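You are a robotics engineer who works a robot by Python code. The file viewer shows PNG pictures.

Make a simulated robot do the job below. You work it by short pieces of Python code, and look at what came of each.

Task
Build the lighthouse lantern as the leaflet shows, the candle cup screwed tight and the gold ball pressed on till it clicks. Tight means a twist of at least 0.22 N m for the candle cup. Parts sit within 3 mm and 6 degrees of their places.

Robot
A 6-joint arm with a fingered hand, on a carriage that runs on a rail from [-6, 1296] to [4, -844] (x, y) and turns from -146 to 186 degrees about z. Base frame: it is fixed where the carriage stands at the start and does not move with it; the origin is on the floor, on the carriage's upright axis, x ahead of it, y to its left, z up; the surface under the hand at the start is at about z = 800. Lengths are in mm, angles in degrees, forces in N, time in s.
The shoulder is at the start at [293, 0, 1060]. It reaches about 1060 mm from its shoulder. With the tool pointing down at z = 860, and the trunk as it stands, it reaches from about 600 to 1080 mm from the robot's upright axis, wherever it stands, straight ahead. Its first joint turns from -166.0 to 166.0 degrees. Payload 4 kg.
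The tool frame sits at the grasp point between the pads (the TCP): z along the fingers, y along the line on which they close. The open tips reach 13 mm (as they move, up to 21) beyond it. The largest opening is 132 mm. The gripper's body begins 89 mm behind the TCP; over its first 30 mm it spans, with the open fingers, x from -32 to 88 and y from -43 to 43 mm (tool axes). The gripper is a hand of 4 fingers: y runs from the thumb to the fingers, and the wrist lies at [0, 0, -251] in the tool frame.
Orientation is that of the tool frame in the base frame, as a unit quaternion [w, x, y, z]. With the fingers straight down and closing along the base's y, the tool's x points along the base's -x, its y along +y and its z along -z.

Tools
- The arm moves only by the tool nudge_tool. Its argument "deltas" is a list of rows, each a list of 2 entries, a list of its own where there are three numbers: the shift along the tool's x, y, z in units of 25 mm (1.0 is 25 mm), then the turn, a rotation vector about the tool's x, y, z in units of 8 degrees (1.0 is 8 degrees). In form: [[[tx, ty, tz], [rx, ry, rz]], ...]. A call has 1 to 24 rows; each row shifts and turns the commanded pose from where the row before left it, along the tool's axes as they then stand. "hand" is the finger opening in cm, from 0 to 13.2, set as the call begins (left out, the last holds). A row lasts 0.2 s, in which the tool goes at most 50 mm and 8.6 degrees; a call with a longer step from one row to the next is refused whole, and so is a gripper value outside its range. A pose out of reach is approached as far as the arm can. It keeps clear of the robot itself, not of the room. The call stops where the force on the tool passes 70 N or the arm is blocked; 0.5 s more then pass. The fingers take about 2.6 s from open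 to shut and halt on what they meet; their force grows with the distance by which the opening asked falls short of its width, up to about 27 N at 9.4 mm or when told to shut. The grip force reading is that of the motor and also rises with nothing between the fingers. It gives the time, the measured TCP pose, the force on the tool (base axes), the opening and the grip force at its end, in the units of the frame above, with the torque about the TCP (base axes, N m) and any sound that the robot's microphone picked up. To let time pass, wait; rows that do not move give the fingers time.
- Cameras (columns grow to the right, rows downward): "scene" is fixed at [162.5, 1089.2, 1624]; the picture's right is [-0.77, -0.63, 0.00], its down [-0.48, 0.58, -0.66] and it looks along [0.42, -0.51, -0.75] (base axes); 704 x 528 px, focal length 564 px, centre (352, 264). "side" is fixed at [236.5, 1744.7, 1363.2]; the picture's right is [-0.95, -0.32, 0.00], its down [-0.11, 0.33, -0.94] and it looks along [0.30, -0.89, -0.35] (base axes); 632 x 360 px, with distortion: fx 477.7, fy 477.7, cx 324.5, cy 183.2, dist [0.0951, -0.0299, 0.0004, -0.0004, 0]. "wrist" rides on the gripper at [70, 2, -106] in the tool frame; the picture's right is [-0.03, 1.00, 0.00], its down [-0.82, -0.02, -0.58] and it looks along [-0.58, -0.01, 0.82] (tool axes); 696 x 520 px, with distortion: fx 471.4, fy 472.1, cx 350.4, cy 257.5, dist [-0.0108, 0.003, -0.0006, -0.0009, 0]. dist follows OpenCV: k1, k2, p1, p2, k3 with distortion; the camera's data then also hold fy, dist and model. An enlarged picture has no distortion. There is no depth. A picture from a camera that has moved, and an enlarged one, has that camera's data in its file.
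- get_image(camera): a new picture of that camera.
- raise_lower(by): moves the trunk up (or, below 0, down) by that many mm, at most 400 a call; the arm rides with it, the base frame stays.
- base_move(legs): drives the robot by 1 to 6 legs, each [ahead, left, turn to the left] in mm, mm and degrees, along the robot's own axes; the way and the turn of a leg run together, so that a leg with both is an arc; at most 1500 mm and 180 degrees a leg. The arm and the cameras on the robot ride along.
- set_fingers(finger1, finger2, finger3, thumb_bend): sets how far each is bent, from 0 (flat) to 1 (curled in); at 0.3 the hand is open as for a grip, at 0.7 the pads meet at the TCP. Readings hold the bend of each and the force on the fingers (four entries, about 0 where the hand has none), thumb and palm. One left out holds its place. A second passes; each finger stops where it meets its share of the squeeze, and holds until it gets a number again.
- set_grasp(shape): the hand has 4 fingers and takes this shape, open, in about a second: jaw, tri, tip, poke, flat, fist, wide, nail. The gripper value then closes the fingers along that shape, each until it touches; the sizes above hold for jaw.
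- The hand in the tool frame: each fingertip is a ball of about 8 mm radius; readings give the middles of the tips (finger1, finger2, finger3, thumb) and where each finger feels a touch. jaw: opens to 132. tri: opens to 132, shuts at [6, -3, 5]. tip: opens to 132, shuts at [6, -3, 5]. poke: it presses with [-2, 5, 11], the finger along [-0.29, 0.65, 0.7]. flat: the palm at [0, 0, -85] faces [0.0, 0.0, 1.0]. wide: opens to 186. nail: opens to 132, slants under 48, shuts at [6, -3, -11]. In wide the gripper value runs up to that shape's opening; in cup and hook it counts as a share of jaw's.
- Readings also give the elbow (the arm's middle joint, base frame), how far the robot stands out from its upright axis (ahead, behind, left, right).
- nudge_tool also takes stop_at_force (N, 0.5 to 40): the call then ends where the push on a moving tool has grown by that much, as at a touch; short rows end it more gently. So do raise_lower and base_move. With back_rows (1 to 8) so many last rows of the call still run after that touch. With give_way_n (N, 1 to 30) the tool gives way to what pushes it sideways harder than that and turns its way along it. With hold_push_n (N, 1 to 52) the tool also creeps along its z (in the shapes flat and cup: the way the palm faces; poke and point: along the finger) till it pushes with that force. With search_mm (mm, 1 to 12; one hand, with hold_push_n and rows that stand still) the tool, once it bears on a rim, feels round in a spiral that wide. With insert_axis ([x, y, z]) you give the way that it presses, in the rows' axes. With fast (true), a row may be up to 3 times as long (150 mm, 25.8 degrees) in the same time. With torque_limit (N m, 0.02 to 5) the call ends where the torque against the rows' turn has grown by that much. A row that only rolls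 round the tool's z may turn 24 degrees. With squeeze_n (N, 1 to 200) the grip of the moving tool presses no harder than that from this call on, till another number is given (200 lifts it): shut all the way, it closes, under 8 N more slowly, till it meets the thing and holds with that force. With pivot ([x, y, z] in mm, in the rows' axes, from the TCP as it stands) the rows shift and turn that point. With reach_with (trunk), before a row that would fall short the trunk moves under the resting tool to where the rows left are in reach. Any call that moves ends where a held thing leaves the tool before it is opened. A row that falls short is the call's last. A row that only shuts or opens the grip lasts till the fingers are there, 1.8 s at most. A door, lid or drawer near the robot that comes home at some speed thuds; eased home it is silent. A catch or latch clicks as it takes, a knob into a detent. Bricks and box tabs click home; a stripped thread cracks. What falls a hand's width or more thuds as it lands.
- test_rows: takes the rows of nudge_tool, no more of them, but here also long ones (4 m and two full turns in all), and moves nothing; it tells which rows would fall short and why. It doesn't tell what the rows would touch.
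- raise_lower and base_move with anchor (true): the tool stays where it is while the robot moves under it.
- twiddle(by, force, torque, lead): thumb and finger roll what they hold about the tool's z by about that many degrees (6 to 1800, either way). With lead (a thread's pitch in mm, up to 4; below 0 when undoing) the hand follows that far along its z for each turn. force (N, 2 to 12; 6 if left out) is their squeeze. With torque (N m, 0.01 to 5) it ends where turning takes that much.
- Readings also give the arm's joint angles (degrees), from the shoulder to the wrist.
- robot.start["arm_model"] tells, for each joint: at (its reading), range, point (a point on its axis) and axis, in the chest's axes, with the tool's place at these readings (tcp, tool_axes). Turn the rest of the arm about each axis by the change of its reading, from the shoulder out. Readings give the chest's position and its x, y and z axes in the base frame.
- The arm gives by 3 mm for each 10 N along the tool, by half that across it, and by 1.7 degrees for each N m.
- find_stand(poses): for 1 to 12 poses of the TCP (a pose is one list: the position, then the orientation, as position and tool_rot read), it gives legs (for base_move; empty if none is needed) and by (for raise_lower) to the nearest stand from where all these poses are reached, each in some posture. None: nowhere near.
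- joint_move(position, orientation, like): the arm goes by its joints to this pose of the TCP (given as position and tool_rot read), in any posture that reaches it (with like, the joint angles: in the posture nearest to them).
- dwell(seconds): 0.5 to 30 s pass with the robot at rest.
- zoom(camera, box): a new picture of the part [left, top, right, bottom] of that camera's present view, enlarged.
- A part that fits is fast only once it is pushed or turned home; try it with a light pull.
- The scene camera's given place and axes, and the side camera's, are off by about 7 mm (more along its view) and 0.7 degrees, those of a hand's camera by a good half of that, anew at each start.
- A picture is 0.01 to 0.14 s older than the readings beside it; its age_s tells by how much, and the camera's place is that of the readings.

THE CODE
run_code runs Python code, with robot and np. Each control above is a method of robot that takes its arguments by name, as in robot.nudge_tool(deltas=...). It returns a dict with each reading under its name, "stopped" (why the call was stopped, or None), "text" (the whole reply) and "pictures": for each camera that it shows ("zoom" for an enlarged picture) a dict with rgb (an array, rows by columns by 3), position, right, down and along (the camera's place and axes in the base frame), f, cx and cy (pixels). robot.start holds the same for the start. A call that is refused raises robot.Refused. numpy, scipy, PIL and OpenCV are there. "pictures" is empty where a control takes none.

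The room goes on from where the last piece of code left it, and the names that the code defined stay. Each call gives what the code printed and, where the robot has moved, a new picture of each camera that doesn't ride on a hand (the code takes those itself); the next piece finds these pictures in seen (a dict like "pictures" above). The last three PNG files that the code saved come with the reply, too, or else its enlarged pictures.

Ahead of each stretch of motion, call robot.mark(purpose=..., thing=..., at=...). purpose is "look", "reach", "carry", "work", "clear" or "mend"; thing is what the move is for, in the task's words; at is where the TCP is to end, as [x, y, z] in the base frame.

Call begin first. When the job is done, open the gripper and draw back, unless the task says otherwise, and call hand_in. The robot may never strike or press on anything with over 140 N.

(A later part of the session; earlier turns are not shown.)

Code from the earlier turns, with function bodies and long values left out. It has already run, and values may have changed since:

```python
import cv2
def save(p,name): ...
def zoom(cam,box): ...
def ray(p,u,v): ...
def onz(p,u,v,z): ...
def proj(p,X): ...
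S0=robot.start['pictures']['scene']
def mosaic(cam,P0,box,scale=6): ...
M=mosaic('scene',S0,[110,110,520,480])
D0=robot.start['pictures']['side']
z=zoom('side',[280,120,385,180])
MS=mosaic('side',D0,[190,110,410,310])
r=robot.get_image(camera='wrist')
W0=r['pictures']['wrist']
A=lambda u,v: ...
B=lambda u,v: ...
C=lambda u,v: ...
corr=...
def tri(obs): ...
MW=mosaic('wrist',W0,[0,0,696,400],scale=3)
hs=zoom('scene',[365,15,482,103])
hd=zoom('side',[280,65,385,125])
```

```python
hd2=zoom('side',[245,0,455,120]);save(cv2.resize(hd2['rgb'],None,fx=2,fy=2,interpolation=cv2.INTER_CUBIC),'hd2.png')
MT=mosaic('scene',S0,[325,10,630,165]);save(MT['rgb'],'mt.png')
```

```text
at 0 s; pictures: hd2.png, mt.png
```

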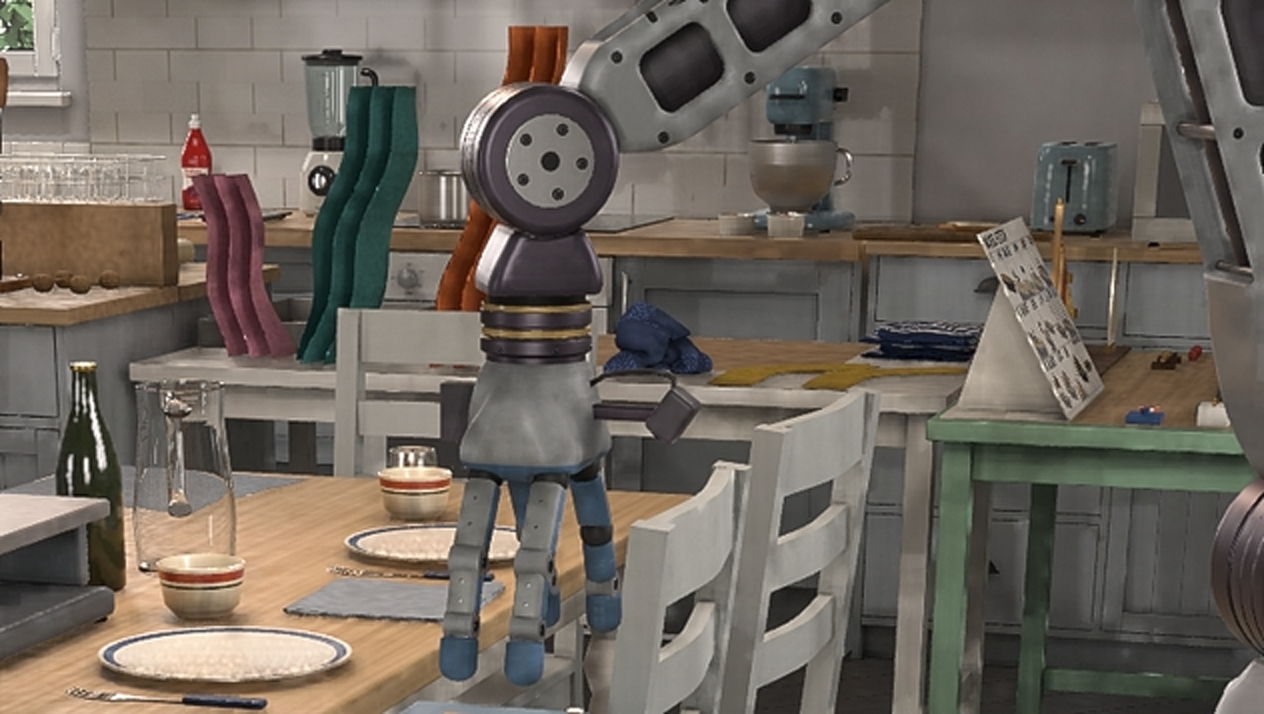

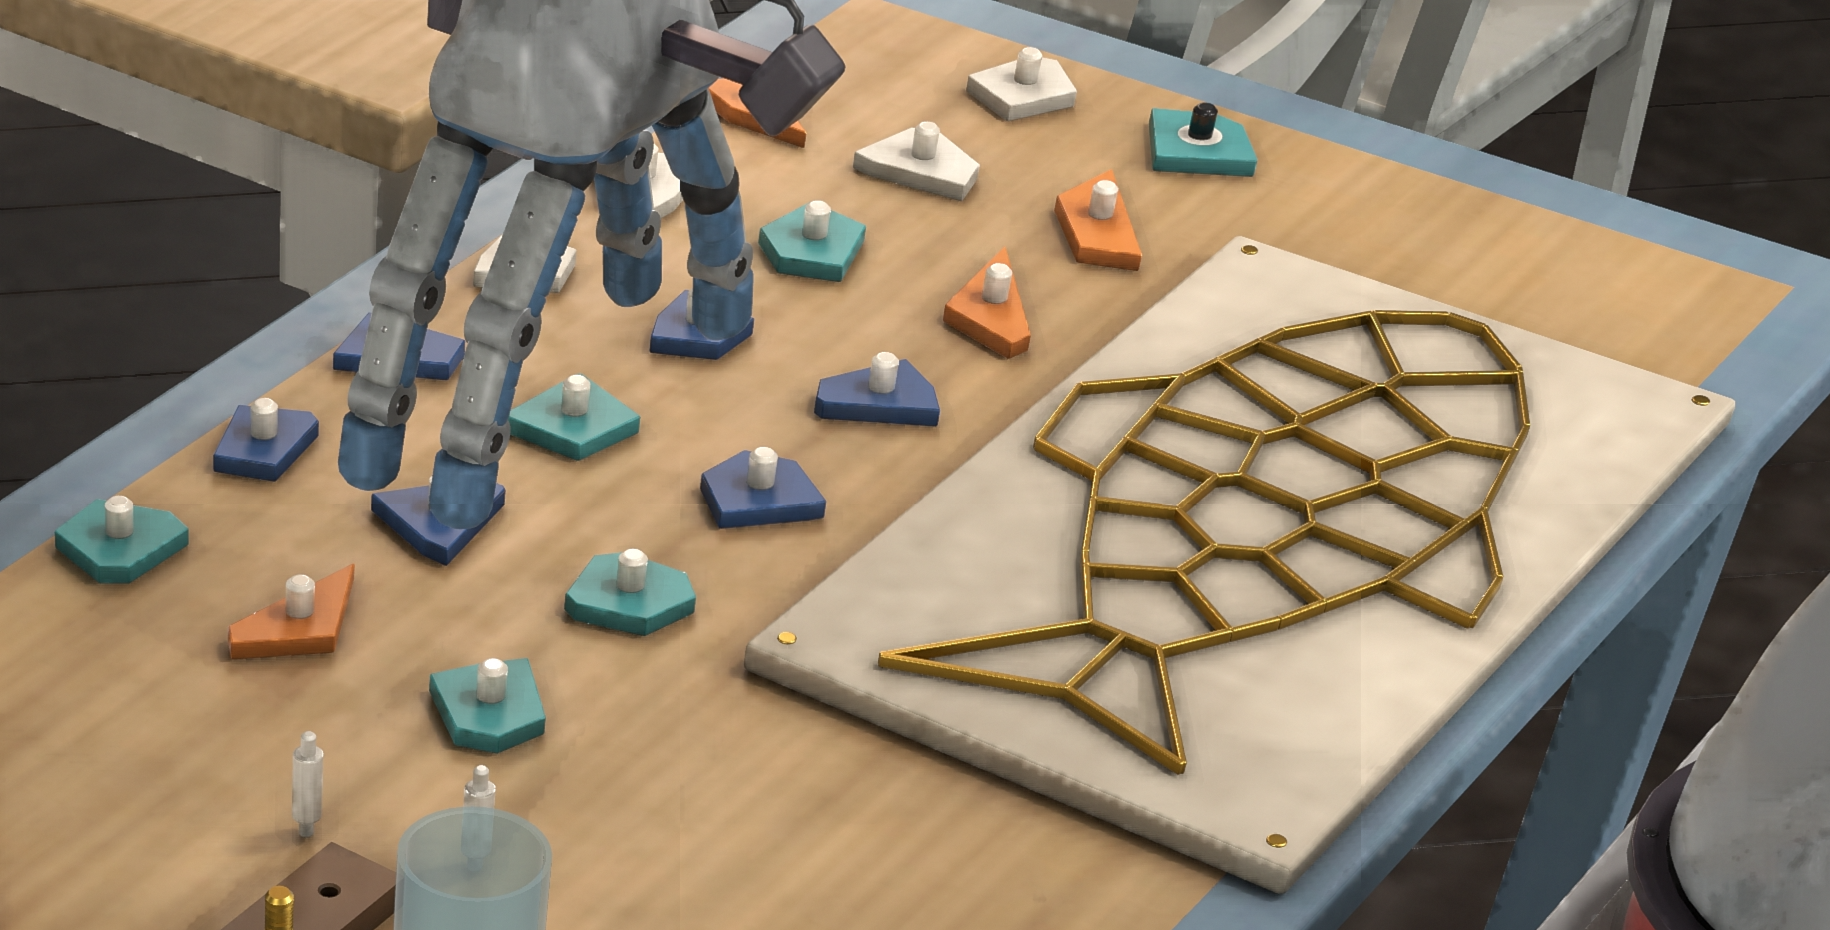

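```python
from scipy.spatial.transform import Rotation as Rot
from scipy.optimize import least_squares
T=lambda u,v:(u+1290,v-600)
def qR(q): return Rot.from_quat([q[1],q[2],q[3],q[0]]).as_matrix()
def Rq(R):
    q=Rot.from_matrix(R).as_quat();return [q[3],q[0],q[1],q[2]]
def camR(p):
    R=np.stack([p['right'],p['down'],p['along']],1);U,_,V=np.linalg.svd(R);return U@V
CAL={'scene':np.zeros(6),'side':np.zeros(6),'wrist':np.zeros(6)}
def fix(p,cal=None):
    c=(cal or CAL)[p['cam']];R=camR(p);q=dict(p)
    q['position']=np.array(p['position'])+R@c[:3]
    R=R@Rot.from_rotvec(np.radians(c[3:])).as_matrix()
    q['right'],q['down'],q['along']=R.T;return q
M['cam']='scene';MS['cam']='side';MW['cam']='wrist';MT['cam']='scene';hs['cam']='scene';hd['cam']='side';hd2['cam']='side'
OBS={k:[(M,a),(MS,b)] for k,(a,b) in corr.items() if k not in('cup','rail')}
def add(k,*o): OBS.setdefault(k,[]).extend(o)
kn={'T1':((119,502),(486,248),(715,1108)),'T2':((263,404),(547,208),(412,1112)),'T3':((300,581),(627,263),(659,878)),'T4':((492,665),(774,278),(586,576)),
'T5':((632,555),(824,234)),'T6':((763,453),(870,195)),'T7':((576,381),(735,183)),'T8':((818,206),(825,116)),'T9':((926,127),(864,86)),'T10':((1030,52),(900,59)),
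'T11':((1105,186),(985,96)),'T12':((999,269),(949,126)),'T13':((1205,107),(1017,68)),'n1':((787,637),(938,257),(68,262)),'n2':((1276,840),(1276,289)),'n3':((1249,249),(1081,112))}
for k,v in kn.items():
    add(k,(M,T(*v[0])),(MS,v[1]))
    if len(v)>2:add(k,(MW,v[2]))
add('p1',(MW,(1028,647)));add('p2',(M,B(921,170)),(MW,(907,386)));add('p3',(MW,(1913,245)))
for k,uv in {'k6':(1178,432),'k4':(1475,424),'k3':(1624,420),'k2':(1774,416)}.items():add(k,(MW,uv))
for i,(a,b,c) in enumerate([((388,344),(507,422),(1553,744)),((283,387),(450,445),(1695,782)),((181,352),(368,441),(1690,899)),((185,278),(346,415),(1562,973)),((288,239),(404,393),(1433,942)),((388,271),(483,396),(1420,830))]):
    add('r%d'%i,(M,B(*a)),(MS,b),(MW,c))
for i,(a,b) in {0:((581,274),(585,609)),1:((503,369),(564,650)),3:((300,281),(393,639)),4:((381,191),(420,599))}.items(): add('g%d'%i,(M,C(*a)),(MS,b))
SAMEZ=[['T%d'%i for i in range(1,14)],['n1','n2','n3'],['p%d'%i for i in range(1,7)],['k1','k2','k3','k4','k6'],['r%d'%i for i in range(6)],['g0','g1','g3','g4'],['hp1','hp2']]
VERT=[('rodtop','rodbase'),('hb','ht')]
KNOWN=[]
def BA(verbose=True):
    global PTS
    keys=[k for k in OBS if len(OBS[k])>1]
    X0=np.array([tri([(fix(p),uv) for p,uv in OBS[k]])[0] for k in keys])
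    pics={id(p):p for k in keys for p,_ in OBS[k]}
    for p,_,_,_ in KNOWN: pics[id(p)]=p
    wr=[i for i,p in pics.items() if p['cam']=='wrist']
    def unpack(x):
        cal={'scene':x[:6],'side':x[6:12],'wrist':x[12:18]}
        dw=x[18:18+6*len(wr)].reshape(-1,6)
        F={}
        for i,p in pics.items():
            c=dict(cal)
            if i in wr:c['wrist']=cal['wrist']+dw[wr.index(i)]
            F[i]=fix(p,c)
        return cal,dw,F,dict(zip(keys,x[18+6*len(wr):].reshape(-1,3)))
    def res(x):
        cal,dw,F,P=unpack(x);r=[]
        for k in keys:
            for p,uv in OBS[k]: r+=list((proj(F[id(p)],P[k])-uv)/p.get('sig',1.2))
        for p,uv,X,s in KNOWN: r+=list((proj(F[id(p)],X)-uv)/s)
        for g in SAMEZ:
            z=np.array([P[k][2] for k in g if k in P]);r+=list((z-z.mean())/0.15)
        for a,b in VERT:r+=list((P[a]-P[b])[:2]/0.4)
        for c,s in(('scene',1),('side',1),('wrist',.55)):
            r+=list(cal[c]/(s*np.array([4,4,7,.45,.45,.45])))
        r+=list((dw/np.array([.35,.35,.35,.08,.08,.08])).ravel())
        return np.array(r)
    x0=np.r_[CAL['scene'],CAL['side'],CAL['wrist'],np.zeros(6*len(wr)),X0.ravel()]
    s=least_squares(res,x0,loss='soft_l1',f_scale=2)
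    cal,dw,F,PTS=unpack(s.x);CAL.update(cal)
    cov=np.linalg.inv(s.jac.T@s.jac);sd=np.sqrt(np.diag(cov))
    print(cal,'\nsd',sd[:18],'rms',np.sqrt(np.mean(s.fun**2)));print(dw)
    if verbose:
        for i,k in enumerate(keys):print(k,PTS[k].round(1),sd[18+6*len(wr)+3*i:][:3].round(1),[np.round(proj(F[id(p)],PTS[k])-uv,1).tolist() for p,uv in OBS[k]])
BA()
```

```text
{'scene': array([  1.41,   2.95, -10.8 ,   0.5 ,  -0.63,   0.33]), 'side': array([-1.92, -1.38,  8.04,  0.04,  0.23, -0.14]), 'wrist': array([-0.08,  0.1 ,  1.1 , -0.25, -0.12, -0.21])} 
sd [2.45 2.64 5.22 0.11 0.13 0.13 3.13 2.75 6.94 0.07 0.13 0.11 2.15 2.03 3.24 0.17 0.16 0.14] rms 0.39920997846501777
[[-0.    0.    0.01 -0.02 -0.01 -0.02]]
rodtop [ 611.4  501.8 1050.3] [2.5 2.3 2.7] [[-0.0, 1.1], [0.4, -1.6]]
rodbase [611.2 501.9 830.1] [2.5 2.3 3.2] [[-0.2, -1.5], [0.0, 1.8]]
pegS [612.3 415.  837.6] [2.6 2.4 3.2] [[0.1, 0.1], [-0.2, -0.1]]
pegL [612.5 391.1 838.1] [2.6 2.5 3.2] [[0.5, 0.4], [-0.9, -0.5]]
W1 [763.9 919.4 855.8] [2.7 3.3 3. ] [[-0.0, -0.0], [0.0, 0.0]]
R4 [774.5 836.2 837.1] [2.7 3.1 3. ] [[0.5, 0.5], [-0.8, -0.6]]
W5 [682.6 854.5 832.5] [2.5 3.  3. ] [[0.3, 0.2], [-0.4, -0.3]]
R2 [589.7 824.6 849.6] [2.4 2.9 3. ] [[0.5, 0.5], [-0.9, -0.5]]
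W3 [534.6 929.5 843.7] [2.4 3.2 2.9] [[0.2, 0.2], [-0.3, -0.2]]
gal [766.1 632.4 828. ] [2.7 2.6 3.1] [[0.2, 0.1], [-0.2, -0.2]]
hp1 [756.2 754.6 845.8] [2.6 2.8 3. ] [[0.3, 0.3], [-0.4, -0.4]]
hp2 [752.2 729.1 845.8] [2.6 2.7 3. ] [[0.2, 0.2], [-0.3, -0.1]]
wick [528.6 658.9 825.3] [2.4 2.5 3.1] [[0.2, 0.2], [-0.4, -0.2]]
ball [511.2 608.3 820.7] [2.5 2.4 3.1] [[0.1, 0.1], [-0.1, -0.1]]
cap [542.8 187.9 843.7] [2.8 3.  3.3] [[0.1, 0.1], [-0.1, -0.1]]
p1 [822.4 210.7 849. ] [3.  2.5 3. ] [[0.1, -0.6], [-0.6, 0.1], [0.1, -0.4]]
p3 [732.1 392.9 849.1] [2.7 2.3 3. ] [[-0.9, 0.3], [-0.4, 0.2], [-0.5, -0.6]]
p4 [809.8 502.5 849. ] [2.8 2.3 3. ] [[-0.4, 0.0], [0.6, -0.7]]
p5 [651.3 599.6 849. ] [2.5 2.3 3. ] [[-0.3, 0.0], [0.4, -0.4]]
p6 [594.2 314.5 849. ] [2.6 2.3 3. ] [[-0.0, -0.1], [0.1, 0.3]]
k1 [781.3 428.5 815.8] [2.8 2.3 3.1] [[-0.1, -0.3], [0.3, 0.6]]
k2 [781.4 392.1 815.8] [2.8 2.3 3.1] [[0.1, -0.5], [0.5, 0.7], [0.2, 0.2]]
k3 [781.6 356.1 815.8] [2.8 2.3 3.1] [[0.5, 0.0], [0.1, 0.8], [0.1, 0.4]]
k4 [781.9 320.2 815.8] [2.8 2.3 3.1] [[0.6, 0.3], [0.6, -0.1], [0.3, 0.7]]
k6 [782.4 248.1 815.8] [2.9 2.4 3.1] [[-0.1, 0.4], [1.5, 0.3], [0.0, 0.6]]
hb [737.2 769.2 801.9] [2.6 2.8 3.1] [[-0.3, 0.3], [1.8, -0.2]]
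ht [736.8 769.2 839.4] [2.6 2.8 3.1] [[-1.0, -1.9], [0.6, 2.3]]
T1 [1013.    98.9  824.9] [3.8 3.  3.3] [[0.0, 0.1], [-0.7, 0.0], [-0.2, -0.3]]
T2 [1013.6   -3.7  824.9] [3.9 3.4 3.3] [[0.6, 0.5], [0.1, -0.4], [0.2, 0.7]]
T3 [913.2  98.6 824.9] [3.4 2.9 3.3] [[0.1, 0.6], [0.4, -0.4], [-0.0, 0.5]]
T4 [813.5  98.4 824.9] [3.1 2.8 3.3] [[-0.3, 0.9], [-0.3, -0.3], [-0.4, -0.1]]
T5 [814.5  -5.3 824.9] [3.4 3.2 3.3] [[0.2, 0.1], [-0.3, 0.0]]
T6 [ 814.8 -108.4  824.9] [3.5 3.6 3.3] [[0.2, 0.2], [-0.4, -0.3]]
T7 [ 914.5 -107.4  824.9] [3.7 3.7 3.3] [[0.1, 0.2], [-0.2, -0.5]]
T8 [ 915.6 -314.   824.9] [4.  4.6 3.3] [[0.0, 0.2], [-0.1, -0.5]]
T9 [ 916.7 -416.6  824.9] [4.2 5.1 3.3] [[0.1, 0.0], [-0.2, 0.2]]
T10 [ 917.3 -520.6  824.9] [4.4 5.7 3.3] [[-0.3, -0.1], [0.5, -0.2]]
T11 [ 816.4 -417.4  824.9] [4.  5.1 3.3] [[0.2, 0.2], [-0.4, -0.2]]
T12 [ 816.  -314.8  824.9] [3.8 4.6 3.3] [[-0.2, -0.1], [0.4, -0.1]]
T13 [ 817.4 -521.3  824.9] [4.2 5.7 3.3] [[0.1, 0.2], [-0.3, -0.3]]
n1 [735.5  -5.1 817.3] [3.1 3.2 3.3] [[0.2, -0.4], [-0.6, -0.5], [0.1, -0.3]]
n2 [511.9  -5.7 817.3] [3.  3.4 3.3] [[-0.0, -0.3], [0.2, 0.8]]
n3 [ 738.  -419.   817.3] [3.9 5.2 3.3] [[-0.0, -0.2], [0.1, 0.7]]
p2 [757.  186.8 849. ] [2.9 2.4 3. ] [[-0.6, -0.8], [0.0, -0.4]]
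r0 [881.2 358.9 809.4] [3.  2.4 3.2] [[0.3, 0.2], [-0.2, -0.1], [0.0, 0.2]]
r1 [895.5 402.8 809.4] [3.  2.4 3.2] [[-0.0, -0.4], [0.0, -0.1], [0.1, -0.1]]
r2 [940.6 412.  809.4] [3.2 2.5 3.2] [[-0.4, -0.4], [0.3, 0.0], [0.0, -0.2]]
r3 [971.4 378.1 809.4] [3.3 2.5 3.2] [[-0.4, -0.2], [0.4, -0.0], [-0.1, -0.1]]
r4 [956.8 334.5 809.4] [3.3 2.5 3.2] [[-0.5, -0.3], [0.0, 0.4], [-0.3, -0.5]]
r5 [911.7 324.8 809.4] [3.1 2.5 3.2] [[0.4, -0.3], [-0.4, 0.7], [0.1, 0.0]]
g0 [731.3 602.3 817.8] [2.6 2.5 3.1] [[-0.0, -0.1], [0.1, 0.3]]
g1 [722.3 647.8 817.8] [2.6 2.5 3.1] [[-0.3, -0.2], [0.5, 0.1]]
g3 [800.9 662.2 817.8] [2.7 2.6 3.1] [[-0.5, -0.3], [0.7, 0.2]]
g4 [809.5 617.  817.8] [2.8 2.5 3.1] [[0.0, -0.1], [0.0, 0.2]]
at 0 s; pictures: none, as the robot has not moved
```

```python
from scipy.ndimage import map_coordinates, gaussian_filter
def axR(a,b): return Rot.from_rotvec(np.radians([a,b,0])).as_matrix()
def edges(par,spec,cam,n=48):
    """par: dict x,y,z,a,b + dims. spec(par)-> list of ('c',z,r,vis[,cx,cy]) / ('s',z0,r0,z1,r1[,cx,cy]) / ('l',P0,P1)"""
    R=axR(par['a'],par['b']);o=np.array([par['x'],par['y'],par['z']]);Ps=[];Ts=[]
    c0=R.T@(np.array(cam)-o)
    for e in spec(par):
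        if e[0]=='c':
            off=np.array([e[4],e[5],0]) if len(e)>4 else np.zeros(3);c=c0-off;ph=np.arctan2(c[1],c[0])
            m=n if e[2]>8 else n//3
            lo,hi={'all':(-180,180-360/m),'front':(-75,75),'back':(105,255)}[e[3]] if isinstance(e[3],str) else e[3]
            t=ph+np.radians(np.linspace(lo,hi,max(4,int(m*(hi-lo)/360))))
            Ps.append(off+np.stack([e[2]*np.cos(t),e[2]*np.sin(t),0*t+e[1]],1));Ts.append(np.stack([-np.sin(t),np.cos(t),0*t],1))
        elif e[0]=='s':
            off=np.array([e[5],e[6],0]) if len(e)>5 else np.zeros(3);c=c0-off;ph=np.arctan2(c[1],c[0]);d=np.hypot(c[0],c[1])
            z0,r0,z1,r1=e[1:5];k=(r1-r0)/(z1-z0);q=np.clip((r0+k*(c[2]-z0))/d,-1,1)
            for sg in(1,-1):
                t=ph+sg*np.arccos(q);s=np.linspace(.1,.9,12);r=r0+(r1-r0)*s
                Ps.append(off+np.stack([r*np.cos(t),r*np.sin(t),z0+(z1-z0)*s],1));Ts.append(np.tile([k*np.cos(t),k*np.sin(t),1],(12,1)))
        else:
            s=np.linspace(.12,.88,12)[:,None];a=np.array(e[1],float);b=np.array(e[2],float)
            Ps.append(a+(b-a)*s);Ts.append(np.tile((b-a)/np.linalg.norm(b-a),(12,1)))
    return np.concatenate(Ps)@R.T+o,np.concatenate(Ts)@R.T
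def smooth(p):
    if '_s' not in p: p['_s']=gaussian_filter(p['rgb'].astype(np.float32),(1,1,0))
    return p['_s']
def fit(par,spec,pics,free,ws=(8,5,3,2,2),prior=None,show=None,mask=None,quiet=False,gmin=2.0):
    par=dict(dict(a=0,b=0),**par);p0=dict(par);F=[fix(p) if 'cam' in p else p for p in pics]
    for w in ws:
        data=[]
        for p,f in zip(pics,F):
            P,Tn=edges(par,spec,f['position']);uv=proj(f,P);t=proj(f,P+.1*Tn)-uv;t/=np.linalg.norm(t,axis=1)[:,None];nn=np.stack([-t[:,1],t[:,0]],1)
            ww=w*p.get('wk',1)
            s=np.arange(-ww-1,ww+1.01,.25);im=smooth(p);prof=0
            for dt in(-1.5,0,1.5):
                q=uv[:,None]+s[None,:,None]*nn[:,None]+dt*t[:,None]
                prof=prof+np.stack([map_coordinates(im[...,c],[q[...,1],q[...,0]],order=1,mode='nearest') for c in range(3)],-1)/3
            g=np.linalg.norm(prof[:,8:]-prof[:,:-8],axis=-1)/2;ss=s[4:-4]
            i=(g*np.exp(-.5*(ss/(1.2*ww))**2)).argmax(1);gm=g[np.arange(len(i)),i]
            # local refinement
            for _ in range(6):
                l=np.maximum(i-1,0);r_=np.minimum(i+1,len(ss)-1);ar=np.arange(len(i))
                i=np.where(g[ar,l]>g[ar,i],l,np.where(g[ar,r_]>g[ar,i],r_,i))
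            ok=(gm>gmin)&(i>0)&(i<len(ss)-1)&(uv[:,0]>3)&(uv[:,1]>3)&(uv[:,0]<im.shape[1]-4)&(uv[:,1]<im.shape[0]-4)
            if mask is not None: ok&=mask(p,uv,P)
            data.append((f,uv+ss[i][:,None]*nn,nn,ok,np.minimum(1,np.sqrt(gm/10))/p.get('wk',1)))
        def res(x):
            q=dict(par,**dict(zip(free,x)));r=[]
            for f,tg,nn,ok,wt in data:
                r.append((((proj(f,edges(q,spec,f['position'])[0])-tg)*nn).sum(1)*wt)[ok])
            if prior: r.append(np.array([(q[k]-p0[k])/sg for k,sg in prior.items()]))
            return np.concatenate(r)
        s=least_squares(res,[par[k] for k in free],loss='cauchy',f_scale=max(.7,w/4),diff_step=None,x_scale=1.0)
        par.update(zip(free,s.x))
    if not quiet: print({k:round(float(par[k]),2) for k in free},'med',np.median(np.abs(s.fun)).round(2),'n',[int(d[3].sum()) for d in data])
    if show: overlay(par,spec,pics,show)
    return par
def ovim(par,spec,p,size=520,pad=25):
    par=dict(dict(a=0,b=0),**par);f=fix(p) if 'cam' in p else p
    uv=proj(f,edges(par,spec,f['position'])[0]);lo=uv.min(0)-pad;hi=uv.max(0)+pad;c=(lo+hi)/2;k=size/max(hi-lo)
    Mx=np.array([[k,0,size/2-k*c[0]],[0,k,size/2-k*c[1]]]);im=cv2.warpAffine(p['rgb'],Mx,(size,size),flags=cv2.INTER_CUBIC)
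    for u in (uv-c)*k+size/2: cv2.circle(im,(int(u[0]*16),int(u[1]*16)),20,(0,255,0),-1,cv2.LINE_AA,4)
    return im
def overlay(par,spec,pics,name,size=520):
    save(np.hstack([ovim(par,spec,p,size) for p in pics]),name)
def ring(p): return [('c',0,p['r0'],'front'),('s',0,p['r0'],p['h'],p['r1']),('c',p['h'],p['r1'],'all'),('c',p['h']+p['hb'],p['rh'],'all'),('c',p['h'],p['rb'],'front')]
ZT=801.5
RG={};ims=[]
for k,r0,r1 in(('W1',30,28),('R2',28,26),('W3',26,24.5),('R4',24.5,23),('W5',23,21.5)):
    X=PTS[k]
    RG[k]=fit(dict(x=X[0],y=X[1],z=ZT,h=X[2]-ZT-4,hb=4,r0=r0,r1=r1,rh=4.5,rb=10),ring,[M,MS],['x','y','z','h','hb','r0','r1','rh','rb'],prior={'z':3,'hb':1,'rb':1})
    ims.append(np.vstack([ovim(RG[k],ring,p,400) for p in(M,MS)]))
save(np.hstack(ims),'o.png')
```

```text
Traceback (most recent call last):
  File "code9", line 72, in <module>
    RG[k]=fit(dict(x=X[0],y=X[1],z=ZT,h=X[2]-ZT-4,hb=4,r0=r0,r1=r1,rh=4.5,rb=10),ring,[M,MS],['x','y','z','h','hb','r0','r1','rh','rb'],prior={'z':3,'hb':1,'rb':1})
          ~~~^^^^^^^^^^^^^^^^^^^^^^^^^^^^^^^^^^^^^^^^^^^^^^^^^^^^^^^^^^^^^^^^^^^^^^^^^^^^^^^^^^^^^^^^^^^^^^^^^^^^^^^^^^^^^^^^^^^^^^^^^^^^^^^^^^^^^^^^^^^^^^^^^^^^^^^
  File "code9", line 54, in fit
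    s=least_squares(res,[par[k] for k in free],loss='cauchy',f_scale=max(.7,w/4),diff_step=None,x_scale=1.0)
  File "code9", line 51, in res
    r.append((((proj(f,edges(q,spec,f['position'])[0])-tg)*nn).sum(1)*wt)[ok])
                ~~~~~~~~~~~~~~~~~~~~~~~~~~~~~~~~~~~~~~^~~
ValueError: operands could not be broadcast together with shapes (112,2) (126,2)
at 0 s; pictures: none, as the robot has not moved
```

```python
def edges(par,spec,cam,n=40):
    R=axR(par['a'],par['b']);o=np.array([par['x'],par['y'],par['z']]);Ps=[];Ts=[]
    c0=R.T@(np.array(cam)-o)
    for e in spec(par):
        if e[0]=='c':
            off=np.array([e[4],e[5],0]) if len(e)>4 else np.zeros(3);c=c0-off;ph=np.arctan2(c[1],c[0])
            m=n if len(e)<=4 else 16
            lo,hi={'all':(-180,180-360/m),'front':(-75,75),'back':(105,255)}[e[3]] if isinstance(e[3],str) else e[3]
            t=ph+np.radians(np.linspace(lo,hi,max(4,int(m*(hi-lo)/360)+1)))
            Ps.append(off+np.stack([e[2]*np.cos(t),e[2]*np.sin(t),0*t+e[1]],1));Ts.append(np.stack([-np.sin(t),np.cos(t),0*t],1))
        elif e[0]=='s':
            off=np.array([e[5],e[6],0]) if len(e)>5 else np.zeros(3);c=c0-off;ph=np.arctan2(c[1],c[0]);d=np.hypot(c[0],c[1])
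            z0,r0,z1,r1=e[1:5];k=(r1-r0)/(z1-z0);q=np.clip((r0+k*(c[2]-z0))/d,-1,1)
            for sg in(1,-1):
                t=ph+sg*np.arccos(q);s=np.linspace(.1,.9,12);r=r0+(r1-r0)*s
                Ps.append(off+np.stack([r*np.cos(t),r*np.sin(t),z0+(z1-z0)*s],1));Ts.append(np.tile([k*np.cos(t),k*np.sin(t),1],(12,1)))
        else:
            s=np.linspace(.12,.88,12)[:,None];a=np.array(e[1],float);b=np.array(e[2],float)
            Ps.append(a+(b-a)*s);Ts.append(np.tile((b-a)/np.linalg.norm(b-a),(12,1)))
    return np.concatenate(Ps)@R.T+o,np.concatenate(Ts)@R.T
RG={};ims=[]
for k,r0,r1 in(('W1',30,28),('R2',28,26),('W3',26,24.5),('R4',24.5,23),('W5',23,21.5)):
    X=PTS[k]
    RG[k]=fit(dict(x=X[0],y=X[1],z=ZT,h=X[2]-ZT-4,hb=4,r0=r0,r1=r1,rh=4.5,rb=10),ring,[M,MS],['x','y','z','h','hb','r0','r1','rh','rb'],prior={'z':3,'hb':1,'rb':1})
    ims.append(np.vstack([ovim(RG[k],ring,p,400) for p in(M,MS)]))
save(np.hstack(ims),'o.png')
```

```text
{'x': 763.76, 'y': 919.65, 'z': 801.55, 'h': 49.71, 'hb': 4.96, 'r0': 30.0, 'r1': 27.99, 'rh': 4.45, 'rb': 7.13} med 0.24 n [134, 125]
{'x': 589.4, 'y': 824.88, 'z': 801.89, 'h': 42.93, 'hb': 5.02, 'r0': 27.83, 'r1': 26.1, 'rh': 4.44, 'rb': 7.68} med 0.15 n [131, 126]
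{'x': 534.5, 'y': 929.69, 'z': 801.9, 'h': 36.93, 'hb': 5.02, 'r0': 26.13, 'r1': 24.56, 'rh': 4.48, 'rb': 8.05} med 0.24 n [133, 127]
{'x': 774.57, 'y': 836.24, 'z': 801.48, 'h': 30.73, 'hb': 5.06, 'r0': 24.61, 'r1': 23.16, 'rh': 4.42, 'rb': 6.91} med 0.21 n [134, 107]
{'x': 682.46, 'y': 854.56, 'z': 801.89, 'h': 25.75, 'hb': 4.97, 'r0': 23.19, 'r1': 21.98, 'rh': 4.46, 'rb': 7.42} med 0.02 n [133, 126]
at 0 s; pictures: o.png
```

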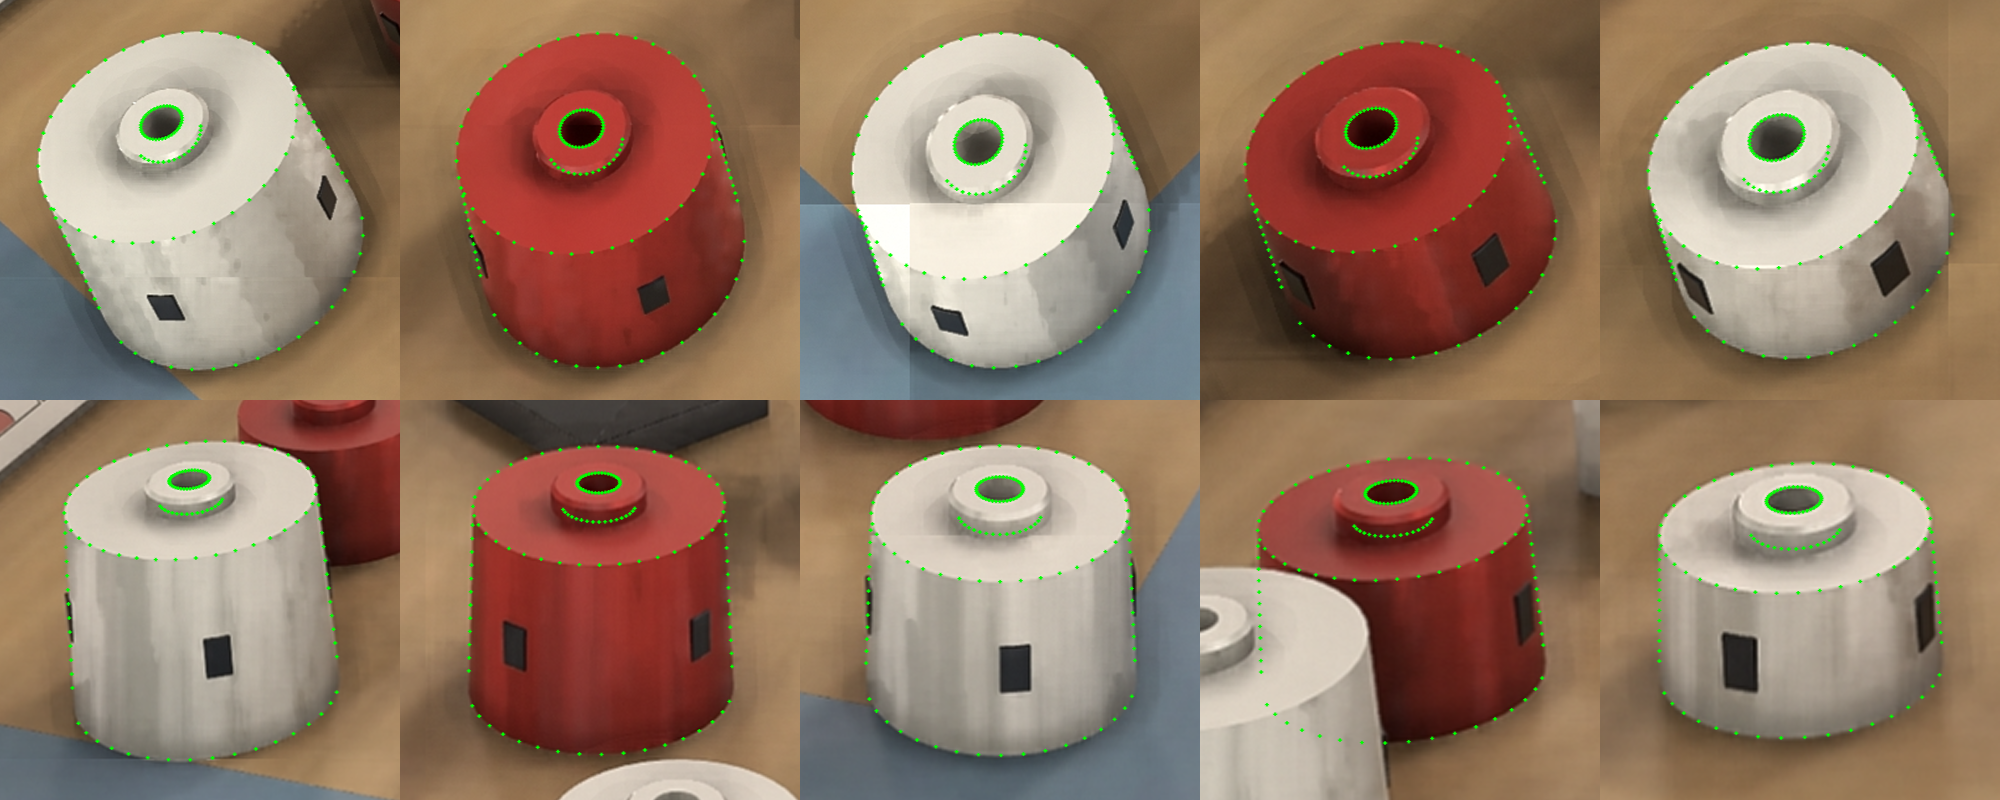

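```python
def ring(p): return [('c',0,p['r0'],'front'),('s',0,p['r0'],p['h'],p['r1']),('c',p['h'],p['r1'],'all'),('c',p['h']+5,4.45,'all')]
def azim(par,p,uv,r):
    f=fix(p);d=ray(f,*uv);o=f['position']-[par['x'],par['y'],0]
    a=d[:2]@d[:2];b=o[:2]@d[:2];c=o[:2]@o[:2]-r*r;t=(-b-np.sqrt(b*b-a*c))/a;X=o+t*d
    return np.degrees(np.arctan2(X[1],X[0])),X[2]
for k,l in {'W1':[(M,A(187,458)),(M,A(317,369)),(MS,(186,939))],'R2':[(M,A(934,561)),(MS,(655,893)),(MS,(756,888))],'W3':[(M,A(710,990)),(M,A(843,916)),(MS,(752,1079))],'R4':[(M,A(487,219)),(M,A(371,235))],'W5':[(M,A(646,434)),(M,A(531,447)),(MS,(424,911))]}.items():
    g=RG[k];v=np.array([azim(g,p,uv,(g['r0']+g['r1'])/2+.5) for p,uv in l]);print(k,v.tolist());g['win']=float(np.mean((v[:,0]+45)%90-45)) if np.ptp((v[:,0]+45)%90)<20 else float(np.mean(v[:,0]%90))
    print(g['win'])
rod=lambda p:[('s',5,p['r'],100,p['r']),('s',100,p['r'],205,p['r']),('c',0,p['r'],'front')]
ROD=fit(dict(x=611.3,y=501.8,z=830,r=4),rod,[M,MS],['x','y','z','r','a','b'])
gal=lambda p:[('c',0,p['R'],'all'),('c',-p['t'],p['R'],'front'),('c',p['hb'],p['rh'],'all'),('c',0,p['rb'],'front')]+[('c',0,p['r6'],'all',p['R6']*np.cos(np.radians(p['ph']+60*i)),p['R6']*np.sin(np.radians(p['ph']+60*i))) for i in range(6)]
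GAL=fit(dict(x=766.1,y=632.4,z=817.8,R=56,t=8,hb=10,rh=4.45,rb=24.5,r6=3.6,R6=46,ph=40.7),gal,[M,MS],['x','y','z','R','t','hb','rh','rb','r6','R6','ph'])
rail=lambda p:[('c',0,p['R'],'all'),('c',-p['t'],p['R'],'front'),('c',0,p['ri'],'all')]+[('c',0,p['r6'],'all',p['R6']*np.cos(np.radians(p['ph']+60*i)),p['R6']*np.sin(np.radians(p['ph']+60*i))) for i in range(6)]
RAIL=fit(dict(x=926.2,y=368.5,z=809.4,R=56,t=8,ri=36,r6=3.6,R6=46,ph=12),rail,[M,MS,MW],['x','y','z','R','t','ri','r6','R6','ph'])
X=tri([(fix(M),C(735,797)),(fix(MS),(868,765))])[0];print(X)
cup=lambda p:[('c',0,p['R'],'all'),('c',-p['t'],p['R'],'front'),('c',-p['h'],p['r2'],(-50,50))]
CUP=fit(dict(x=X[0],y=X[1],z=X[2],R=23,t=12,h=22,r2=20),cup,[M,MS],['x','y','z','R','t','h','r2'])
cyl=lambda p:[('c',0,p['R'],'front'),('s',0,p['R'],p['h'],p['R']),('c',p['h'],p['R'],'back')]
CAN=fit(dict(x=528.6,y=658.9,z=ZT,R=19,h=16),cyl,[M,MS],['x','y','z','R','h'])
X=tri([(fix(M),B(914,253)),(fix(MW),(1300,160))])[0];print(X)
glass=lambda p:[('c',0,p['R'],'front'),('s',0,p['R'],p['h'],p['R']),('c',p['h'],p['R'],'all')]
GLS=fit(dict(x=X[0],y=X[1],z=ZT,R=28,h=X[2]-ZT),glass,[M,MS],['x','y','z','R','h'],ws=(12,8,5,3,2))
cap=lambda p:[('c',0,p['R'],'front'),('c',p['t'],p['R'],(50,120)),('c',p['t'],p['R'],(-120,-50)),('s',p['h']-7,2.8,p['h'],2.8)]
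CAP=fit(dict(x=542.8,y=187.9,z=ZT+5,R=28,t=7,h=37),cap,[M,MS],['x','y','z','R','t'],ws=(12,8,5,3,2))
L_=[(GAL,gal),(RAIL,rail),(CUP,cup),(CAN,cyl),(GLS,glass),(CAP,cap)]
save(np.hstack([np.vstack([ovim(a,b,p,500) for p in(M,MS)]) for a,b in L_[:3]]),'o.png')
save(np.hstack([np.vstack([ovim(a,b,p,500,pad=50) for p in(M,MS)]) for a,b in L_[3:]]),'o2.png')
```

```text
W1 [[128.99460216890765, 826.7334355964373], [-142.92306737806533, 827.2456669618944], [128.69515098939794, 826.6288305940838]]
38.25556192674676
R2 [[159.65300009309203, 824.1627774125121], [71.2234596576031, 823.6803527881997], [159.70830214605812, 823.3935574784194]]
-19.805079367748917
W3 [[116.69619405654515, 821.2548346283592], [-155.20462418676914, 821.7946590876498], [116.49239532387892, 820.4072270488231]]
25.994655064551647
R4 [[-177.53607274067735, 817.6427351372765], [95.96217344452661, 817.9613900464657]]
4.213050351924636
W5 [[-179.29044729691134, 815.645168055935], [94.12202517821613, 816.3029434289505], [91.59210116258514, 814.8753773703027]]
2.141226347963311
{'x': 611.14, 'y': 502.34, 'z': 830.29, 'r': 3.87, 'a': 0.28, 'b': 0.26} med 0.25 n [65, 65]
{'x': 766.38, 'y': 632.17, 'z': 817.81, 'R': 55.88, 't': 10.09, 'hb': 9.97, 'rh': 4.43, 'rb': 24.31, 'r6': 4.03, 'R6': 45.99, 'ph': 40.73} med 0.16 n [171, 188]
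{'x': 926.09, 'y': 368.79, 'z': 809.35, 'R': 55.71, 't': 7.51, 'ri': 36.01, 'r6': 3.73, 'R6': 45.99, 'ph': 11.97} med 0.48 n [188, 188, 175]
[553.15 725.3  824.57]
{'x': 553.04, 'y': 725.88, 'z': 823.74, 'R': 21.96, 't': 11.76, 'h': 21.74, 'r2': 18.86} med 0.37 n [54, 56]
{'x': 528.27, 'y': 659.9, 'z': 801.41, 'R': 18.93, 'h': 18.52} med 0.48 n [49, 52]
[706.66 263.28 878.25]
{'x': 707.17, 'y': 262.36, 'z': 802.84, 'R': 27.93, 'h': 74.75} med 0.25 n [79, 66]
{'x': 542.03, 'y': 190.22, 'z': 810.19, 'R': 29.93, 't': 7.89} med 0.29 n [54, 57]
at 0 s; pictures: o.png, o2.png
```

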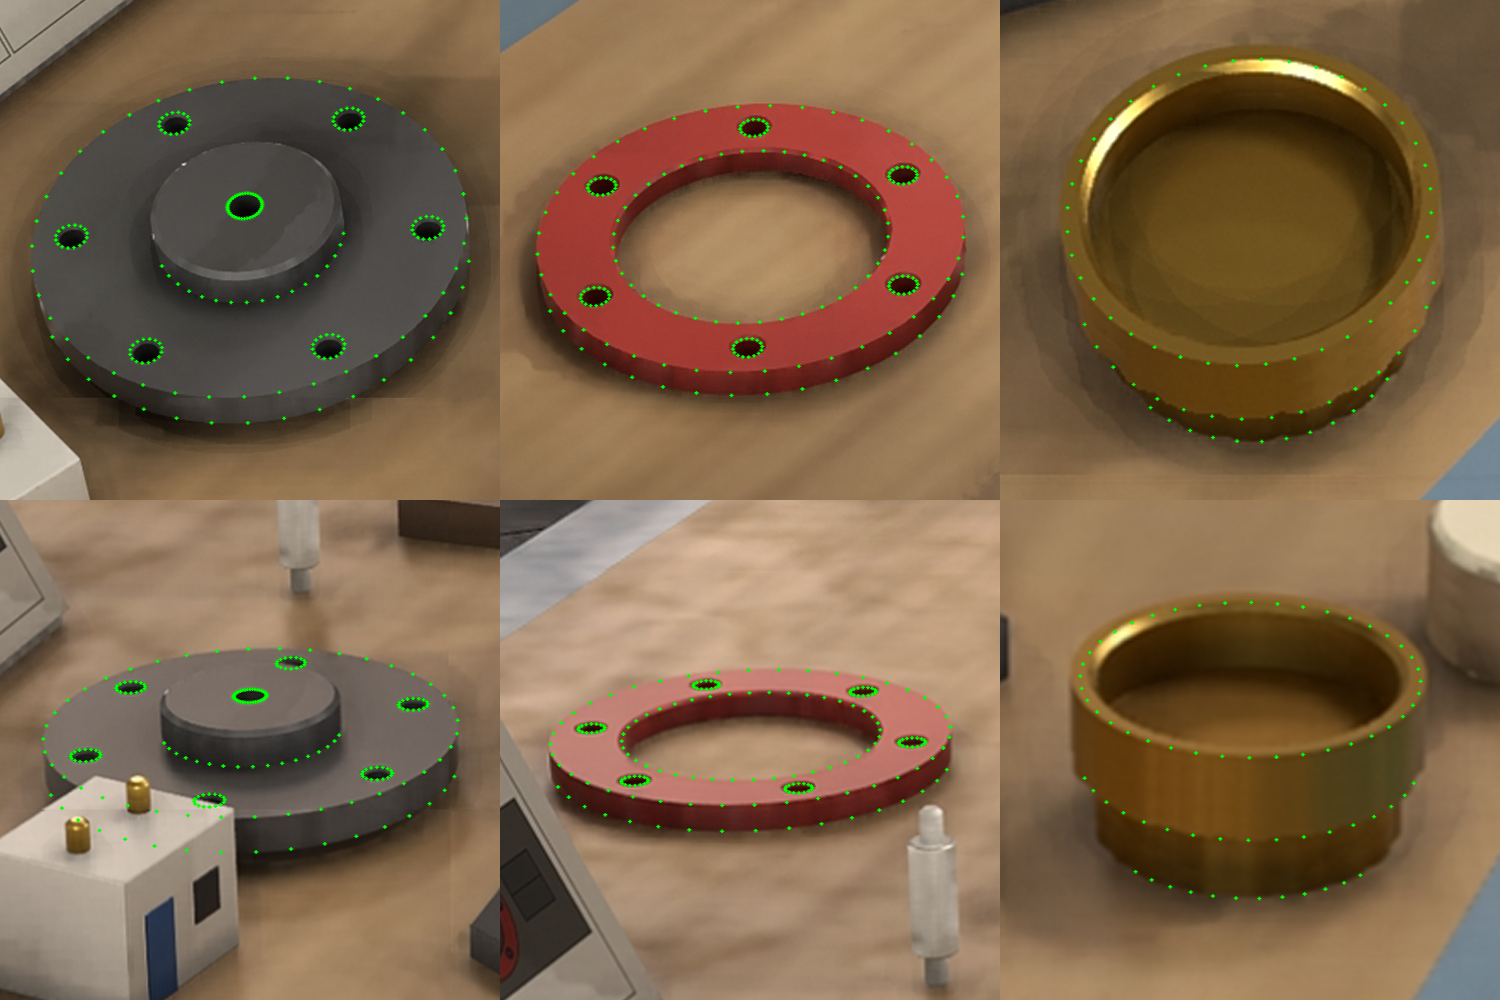

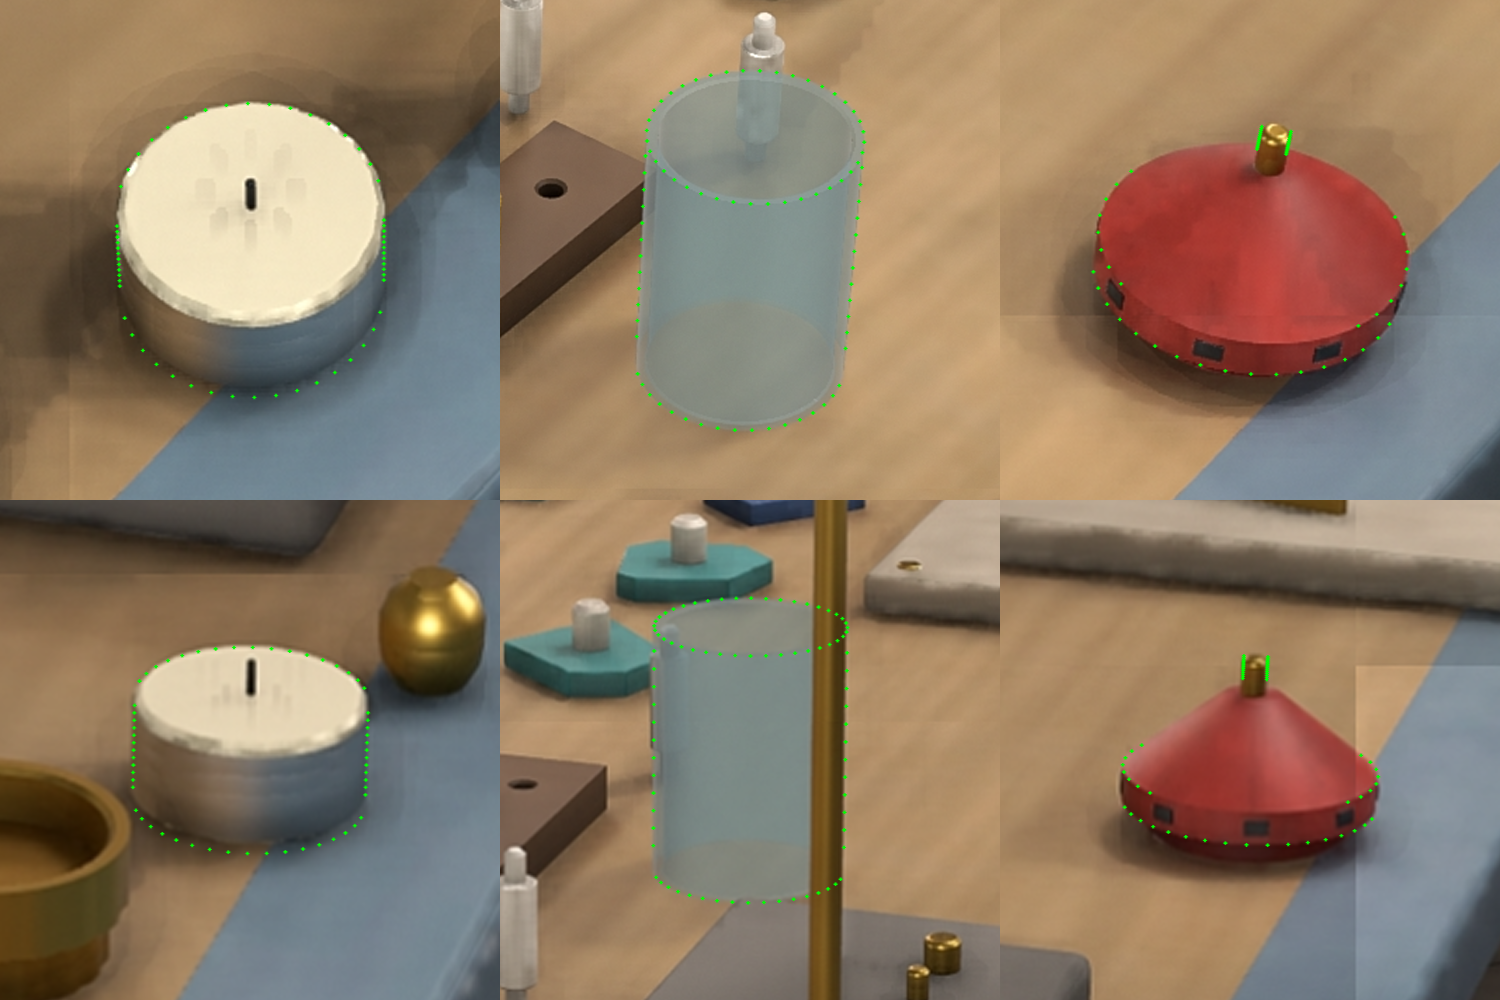

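```python
ST=dict(robot.start);LOG=[]
def upd(r,q=False):
    global ST
    ST=dict(ST,**{k:v for k,v in r.items()});LOG.append({k:v for k,v in r.items() if k!='pictures'})
    if not q:
        R=qR(ST['tool_rot'])
        print('t',ST['t'],'pos',ST['position'],'zax',R[:,2].round(3).tolist(),'psi',round(np.degrees(np.arctan2(-R[0,1],R[1,1])),2),'F',ST['contact_force'],'T',ST['wrist_torque'],'w',ST['width'],'gf',ST['gripper_force'],'stop',r.get('stopped'))
        known=set(robot.start.keys())
        ex=[l for l in r['text'].split('\n') if l.split(':')[0] not in known]
        if ex: print('   ',ex)
    return r
def pose(): return np.array(ST['position'],float),qR(ST['tool_rot'])
R0=np.diag([-1.,1,-1])
def RT(psi,tilt=0): return Rot.from_euler('z',psi,degrees=True).as_matrix()@Rot.from_euler('y',-tilt,degrees=True).as_matrix()@R0
print(RT(0,30))
def pic(cam):
    p=robot.get_image(camera=cam)['pictures'][cam];p['cam']=cam;p['tcp']=pose();return p
def wmos(box=(0,0,696,520),scale=3):
    p=pic('wrist');q=mosaic('wrist',p,list(box),scale);return q
robot.mark(purpose='reach',thing='largest white tower ring',at=[717,427,1040])
r=upd(robot.base_move(legs=[[0,210,0]]));print(r['text'])
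MW2=wmos((0,0,696,400));save(MW2['rgb'],'mw2.png')
```

```text
[[-0.87  0.    0.5 ]
 [ 0.    1.    0.  ]
 [-0.5   0.   -0.87]]
t 1.8 pos [716.3, 433.1, 1040.1] zax [0.0, -0.002, -1.0] psi -0.0 F [0.6, -0.2, 0.0] T [0.01, -0.01, -0.02] w 132.1 gf 0.0 stop None
t: 1.8
position: [716.3, 433.1, 1040.1]
tool_rot: [0.0, 0.0, 1.0, -0.001]
contact_force: [0.6, -0.2, 0.0]
wrist_torque: [0.01, -0.01, -0.02]
width: 132.1
gripper_force: 0.0
shape: jaw
bend: [0.3, 0.3, 0.3, 0.3]
finger forces: [0.0, 0.0, 0.0, 0.1, 0.0, 0.1]
fingertips: [[18.2, 74.5, 4.4], [-17.5, 73.9, 5.1], [-18.4, -75.2, 5.1], [19.1, -74.0, 5.2]]
joint angles: [-27.3, 13.6, 0.0, 109.3, 0.0, 57.1, -62.7]
elbow: [418.5, 275.5, 1463.1]
trunk travel left (down, up): [-375.0, 253.0]
robot x, y, heading: [-1.8, 216.3, -0.1]
stands out: [776.0, 300.0, 1313.0, 1289.0]
chest position: [291.6, 212.8, 1060.0]
chest axes: [[1.0, 0.0, 0.0], [0.0, 1.0, 0.0], [0.0, 0.0, 1.0]]
at 2 s; pictures: scene, side
```

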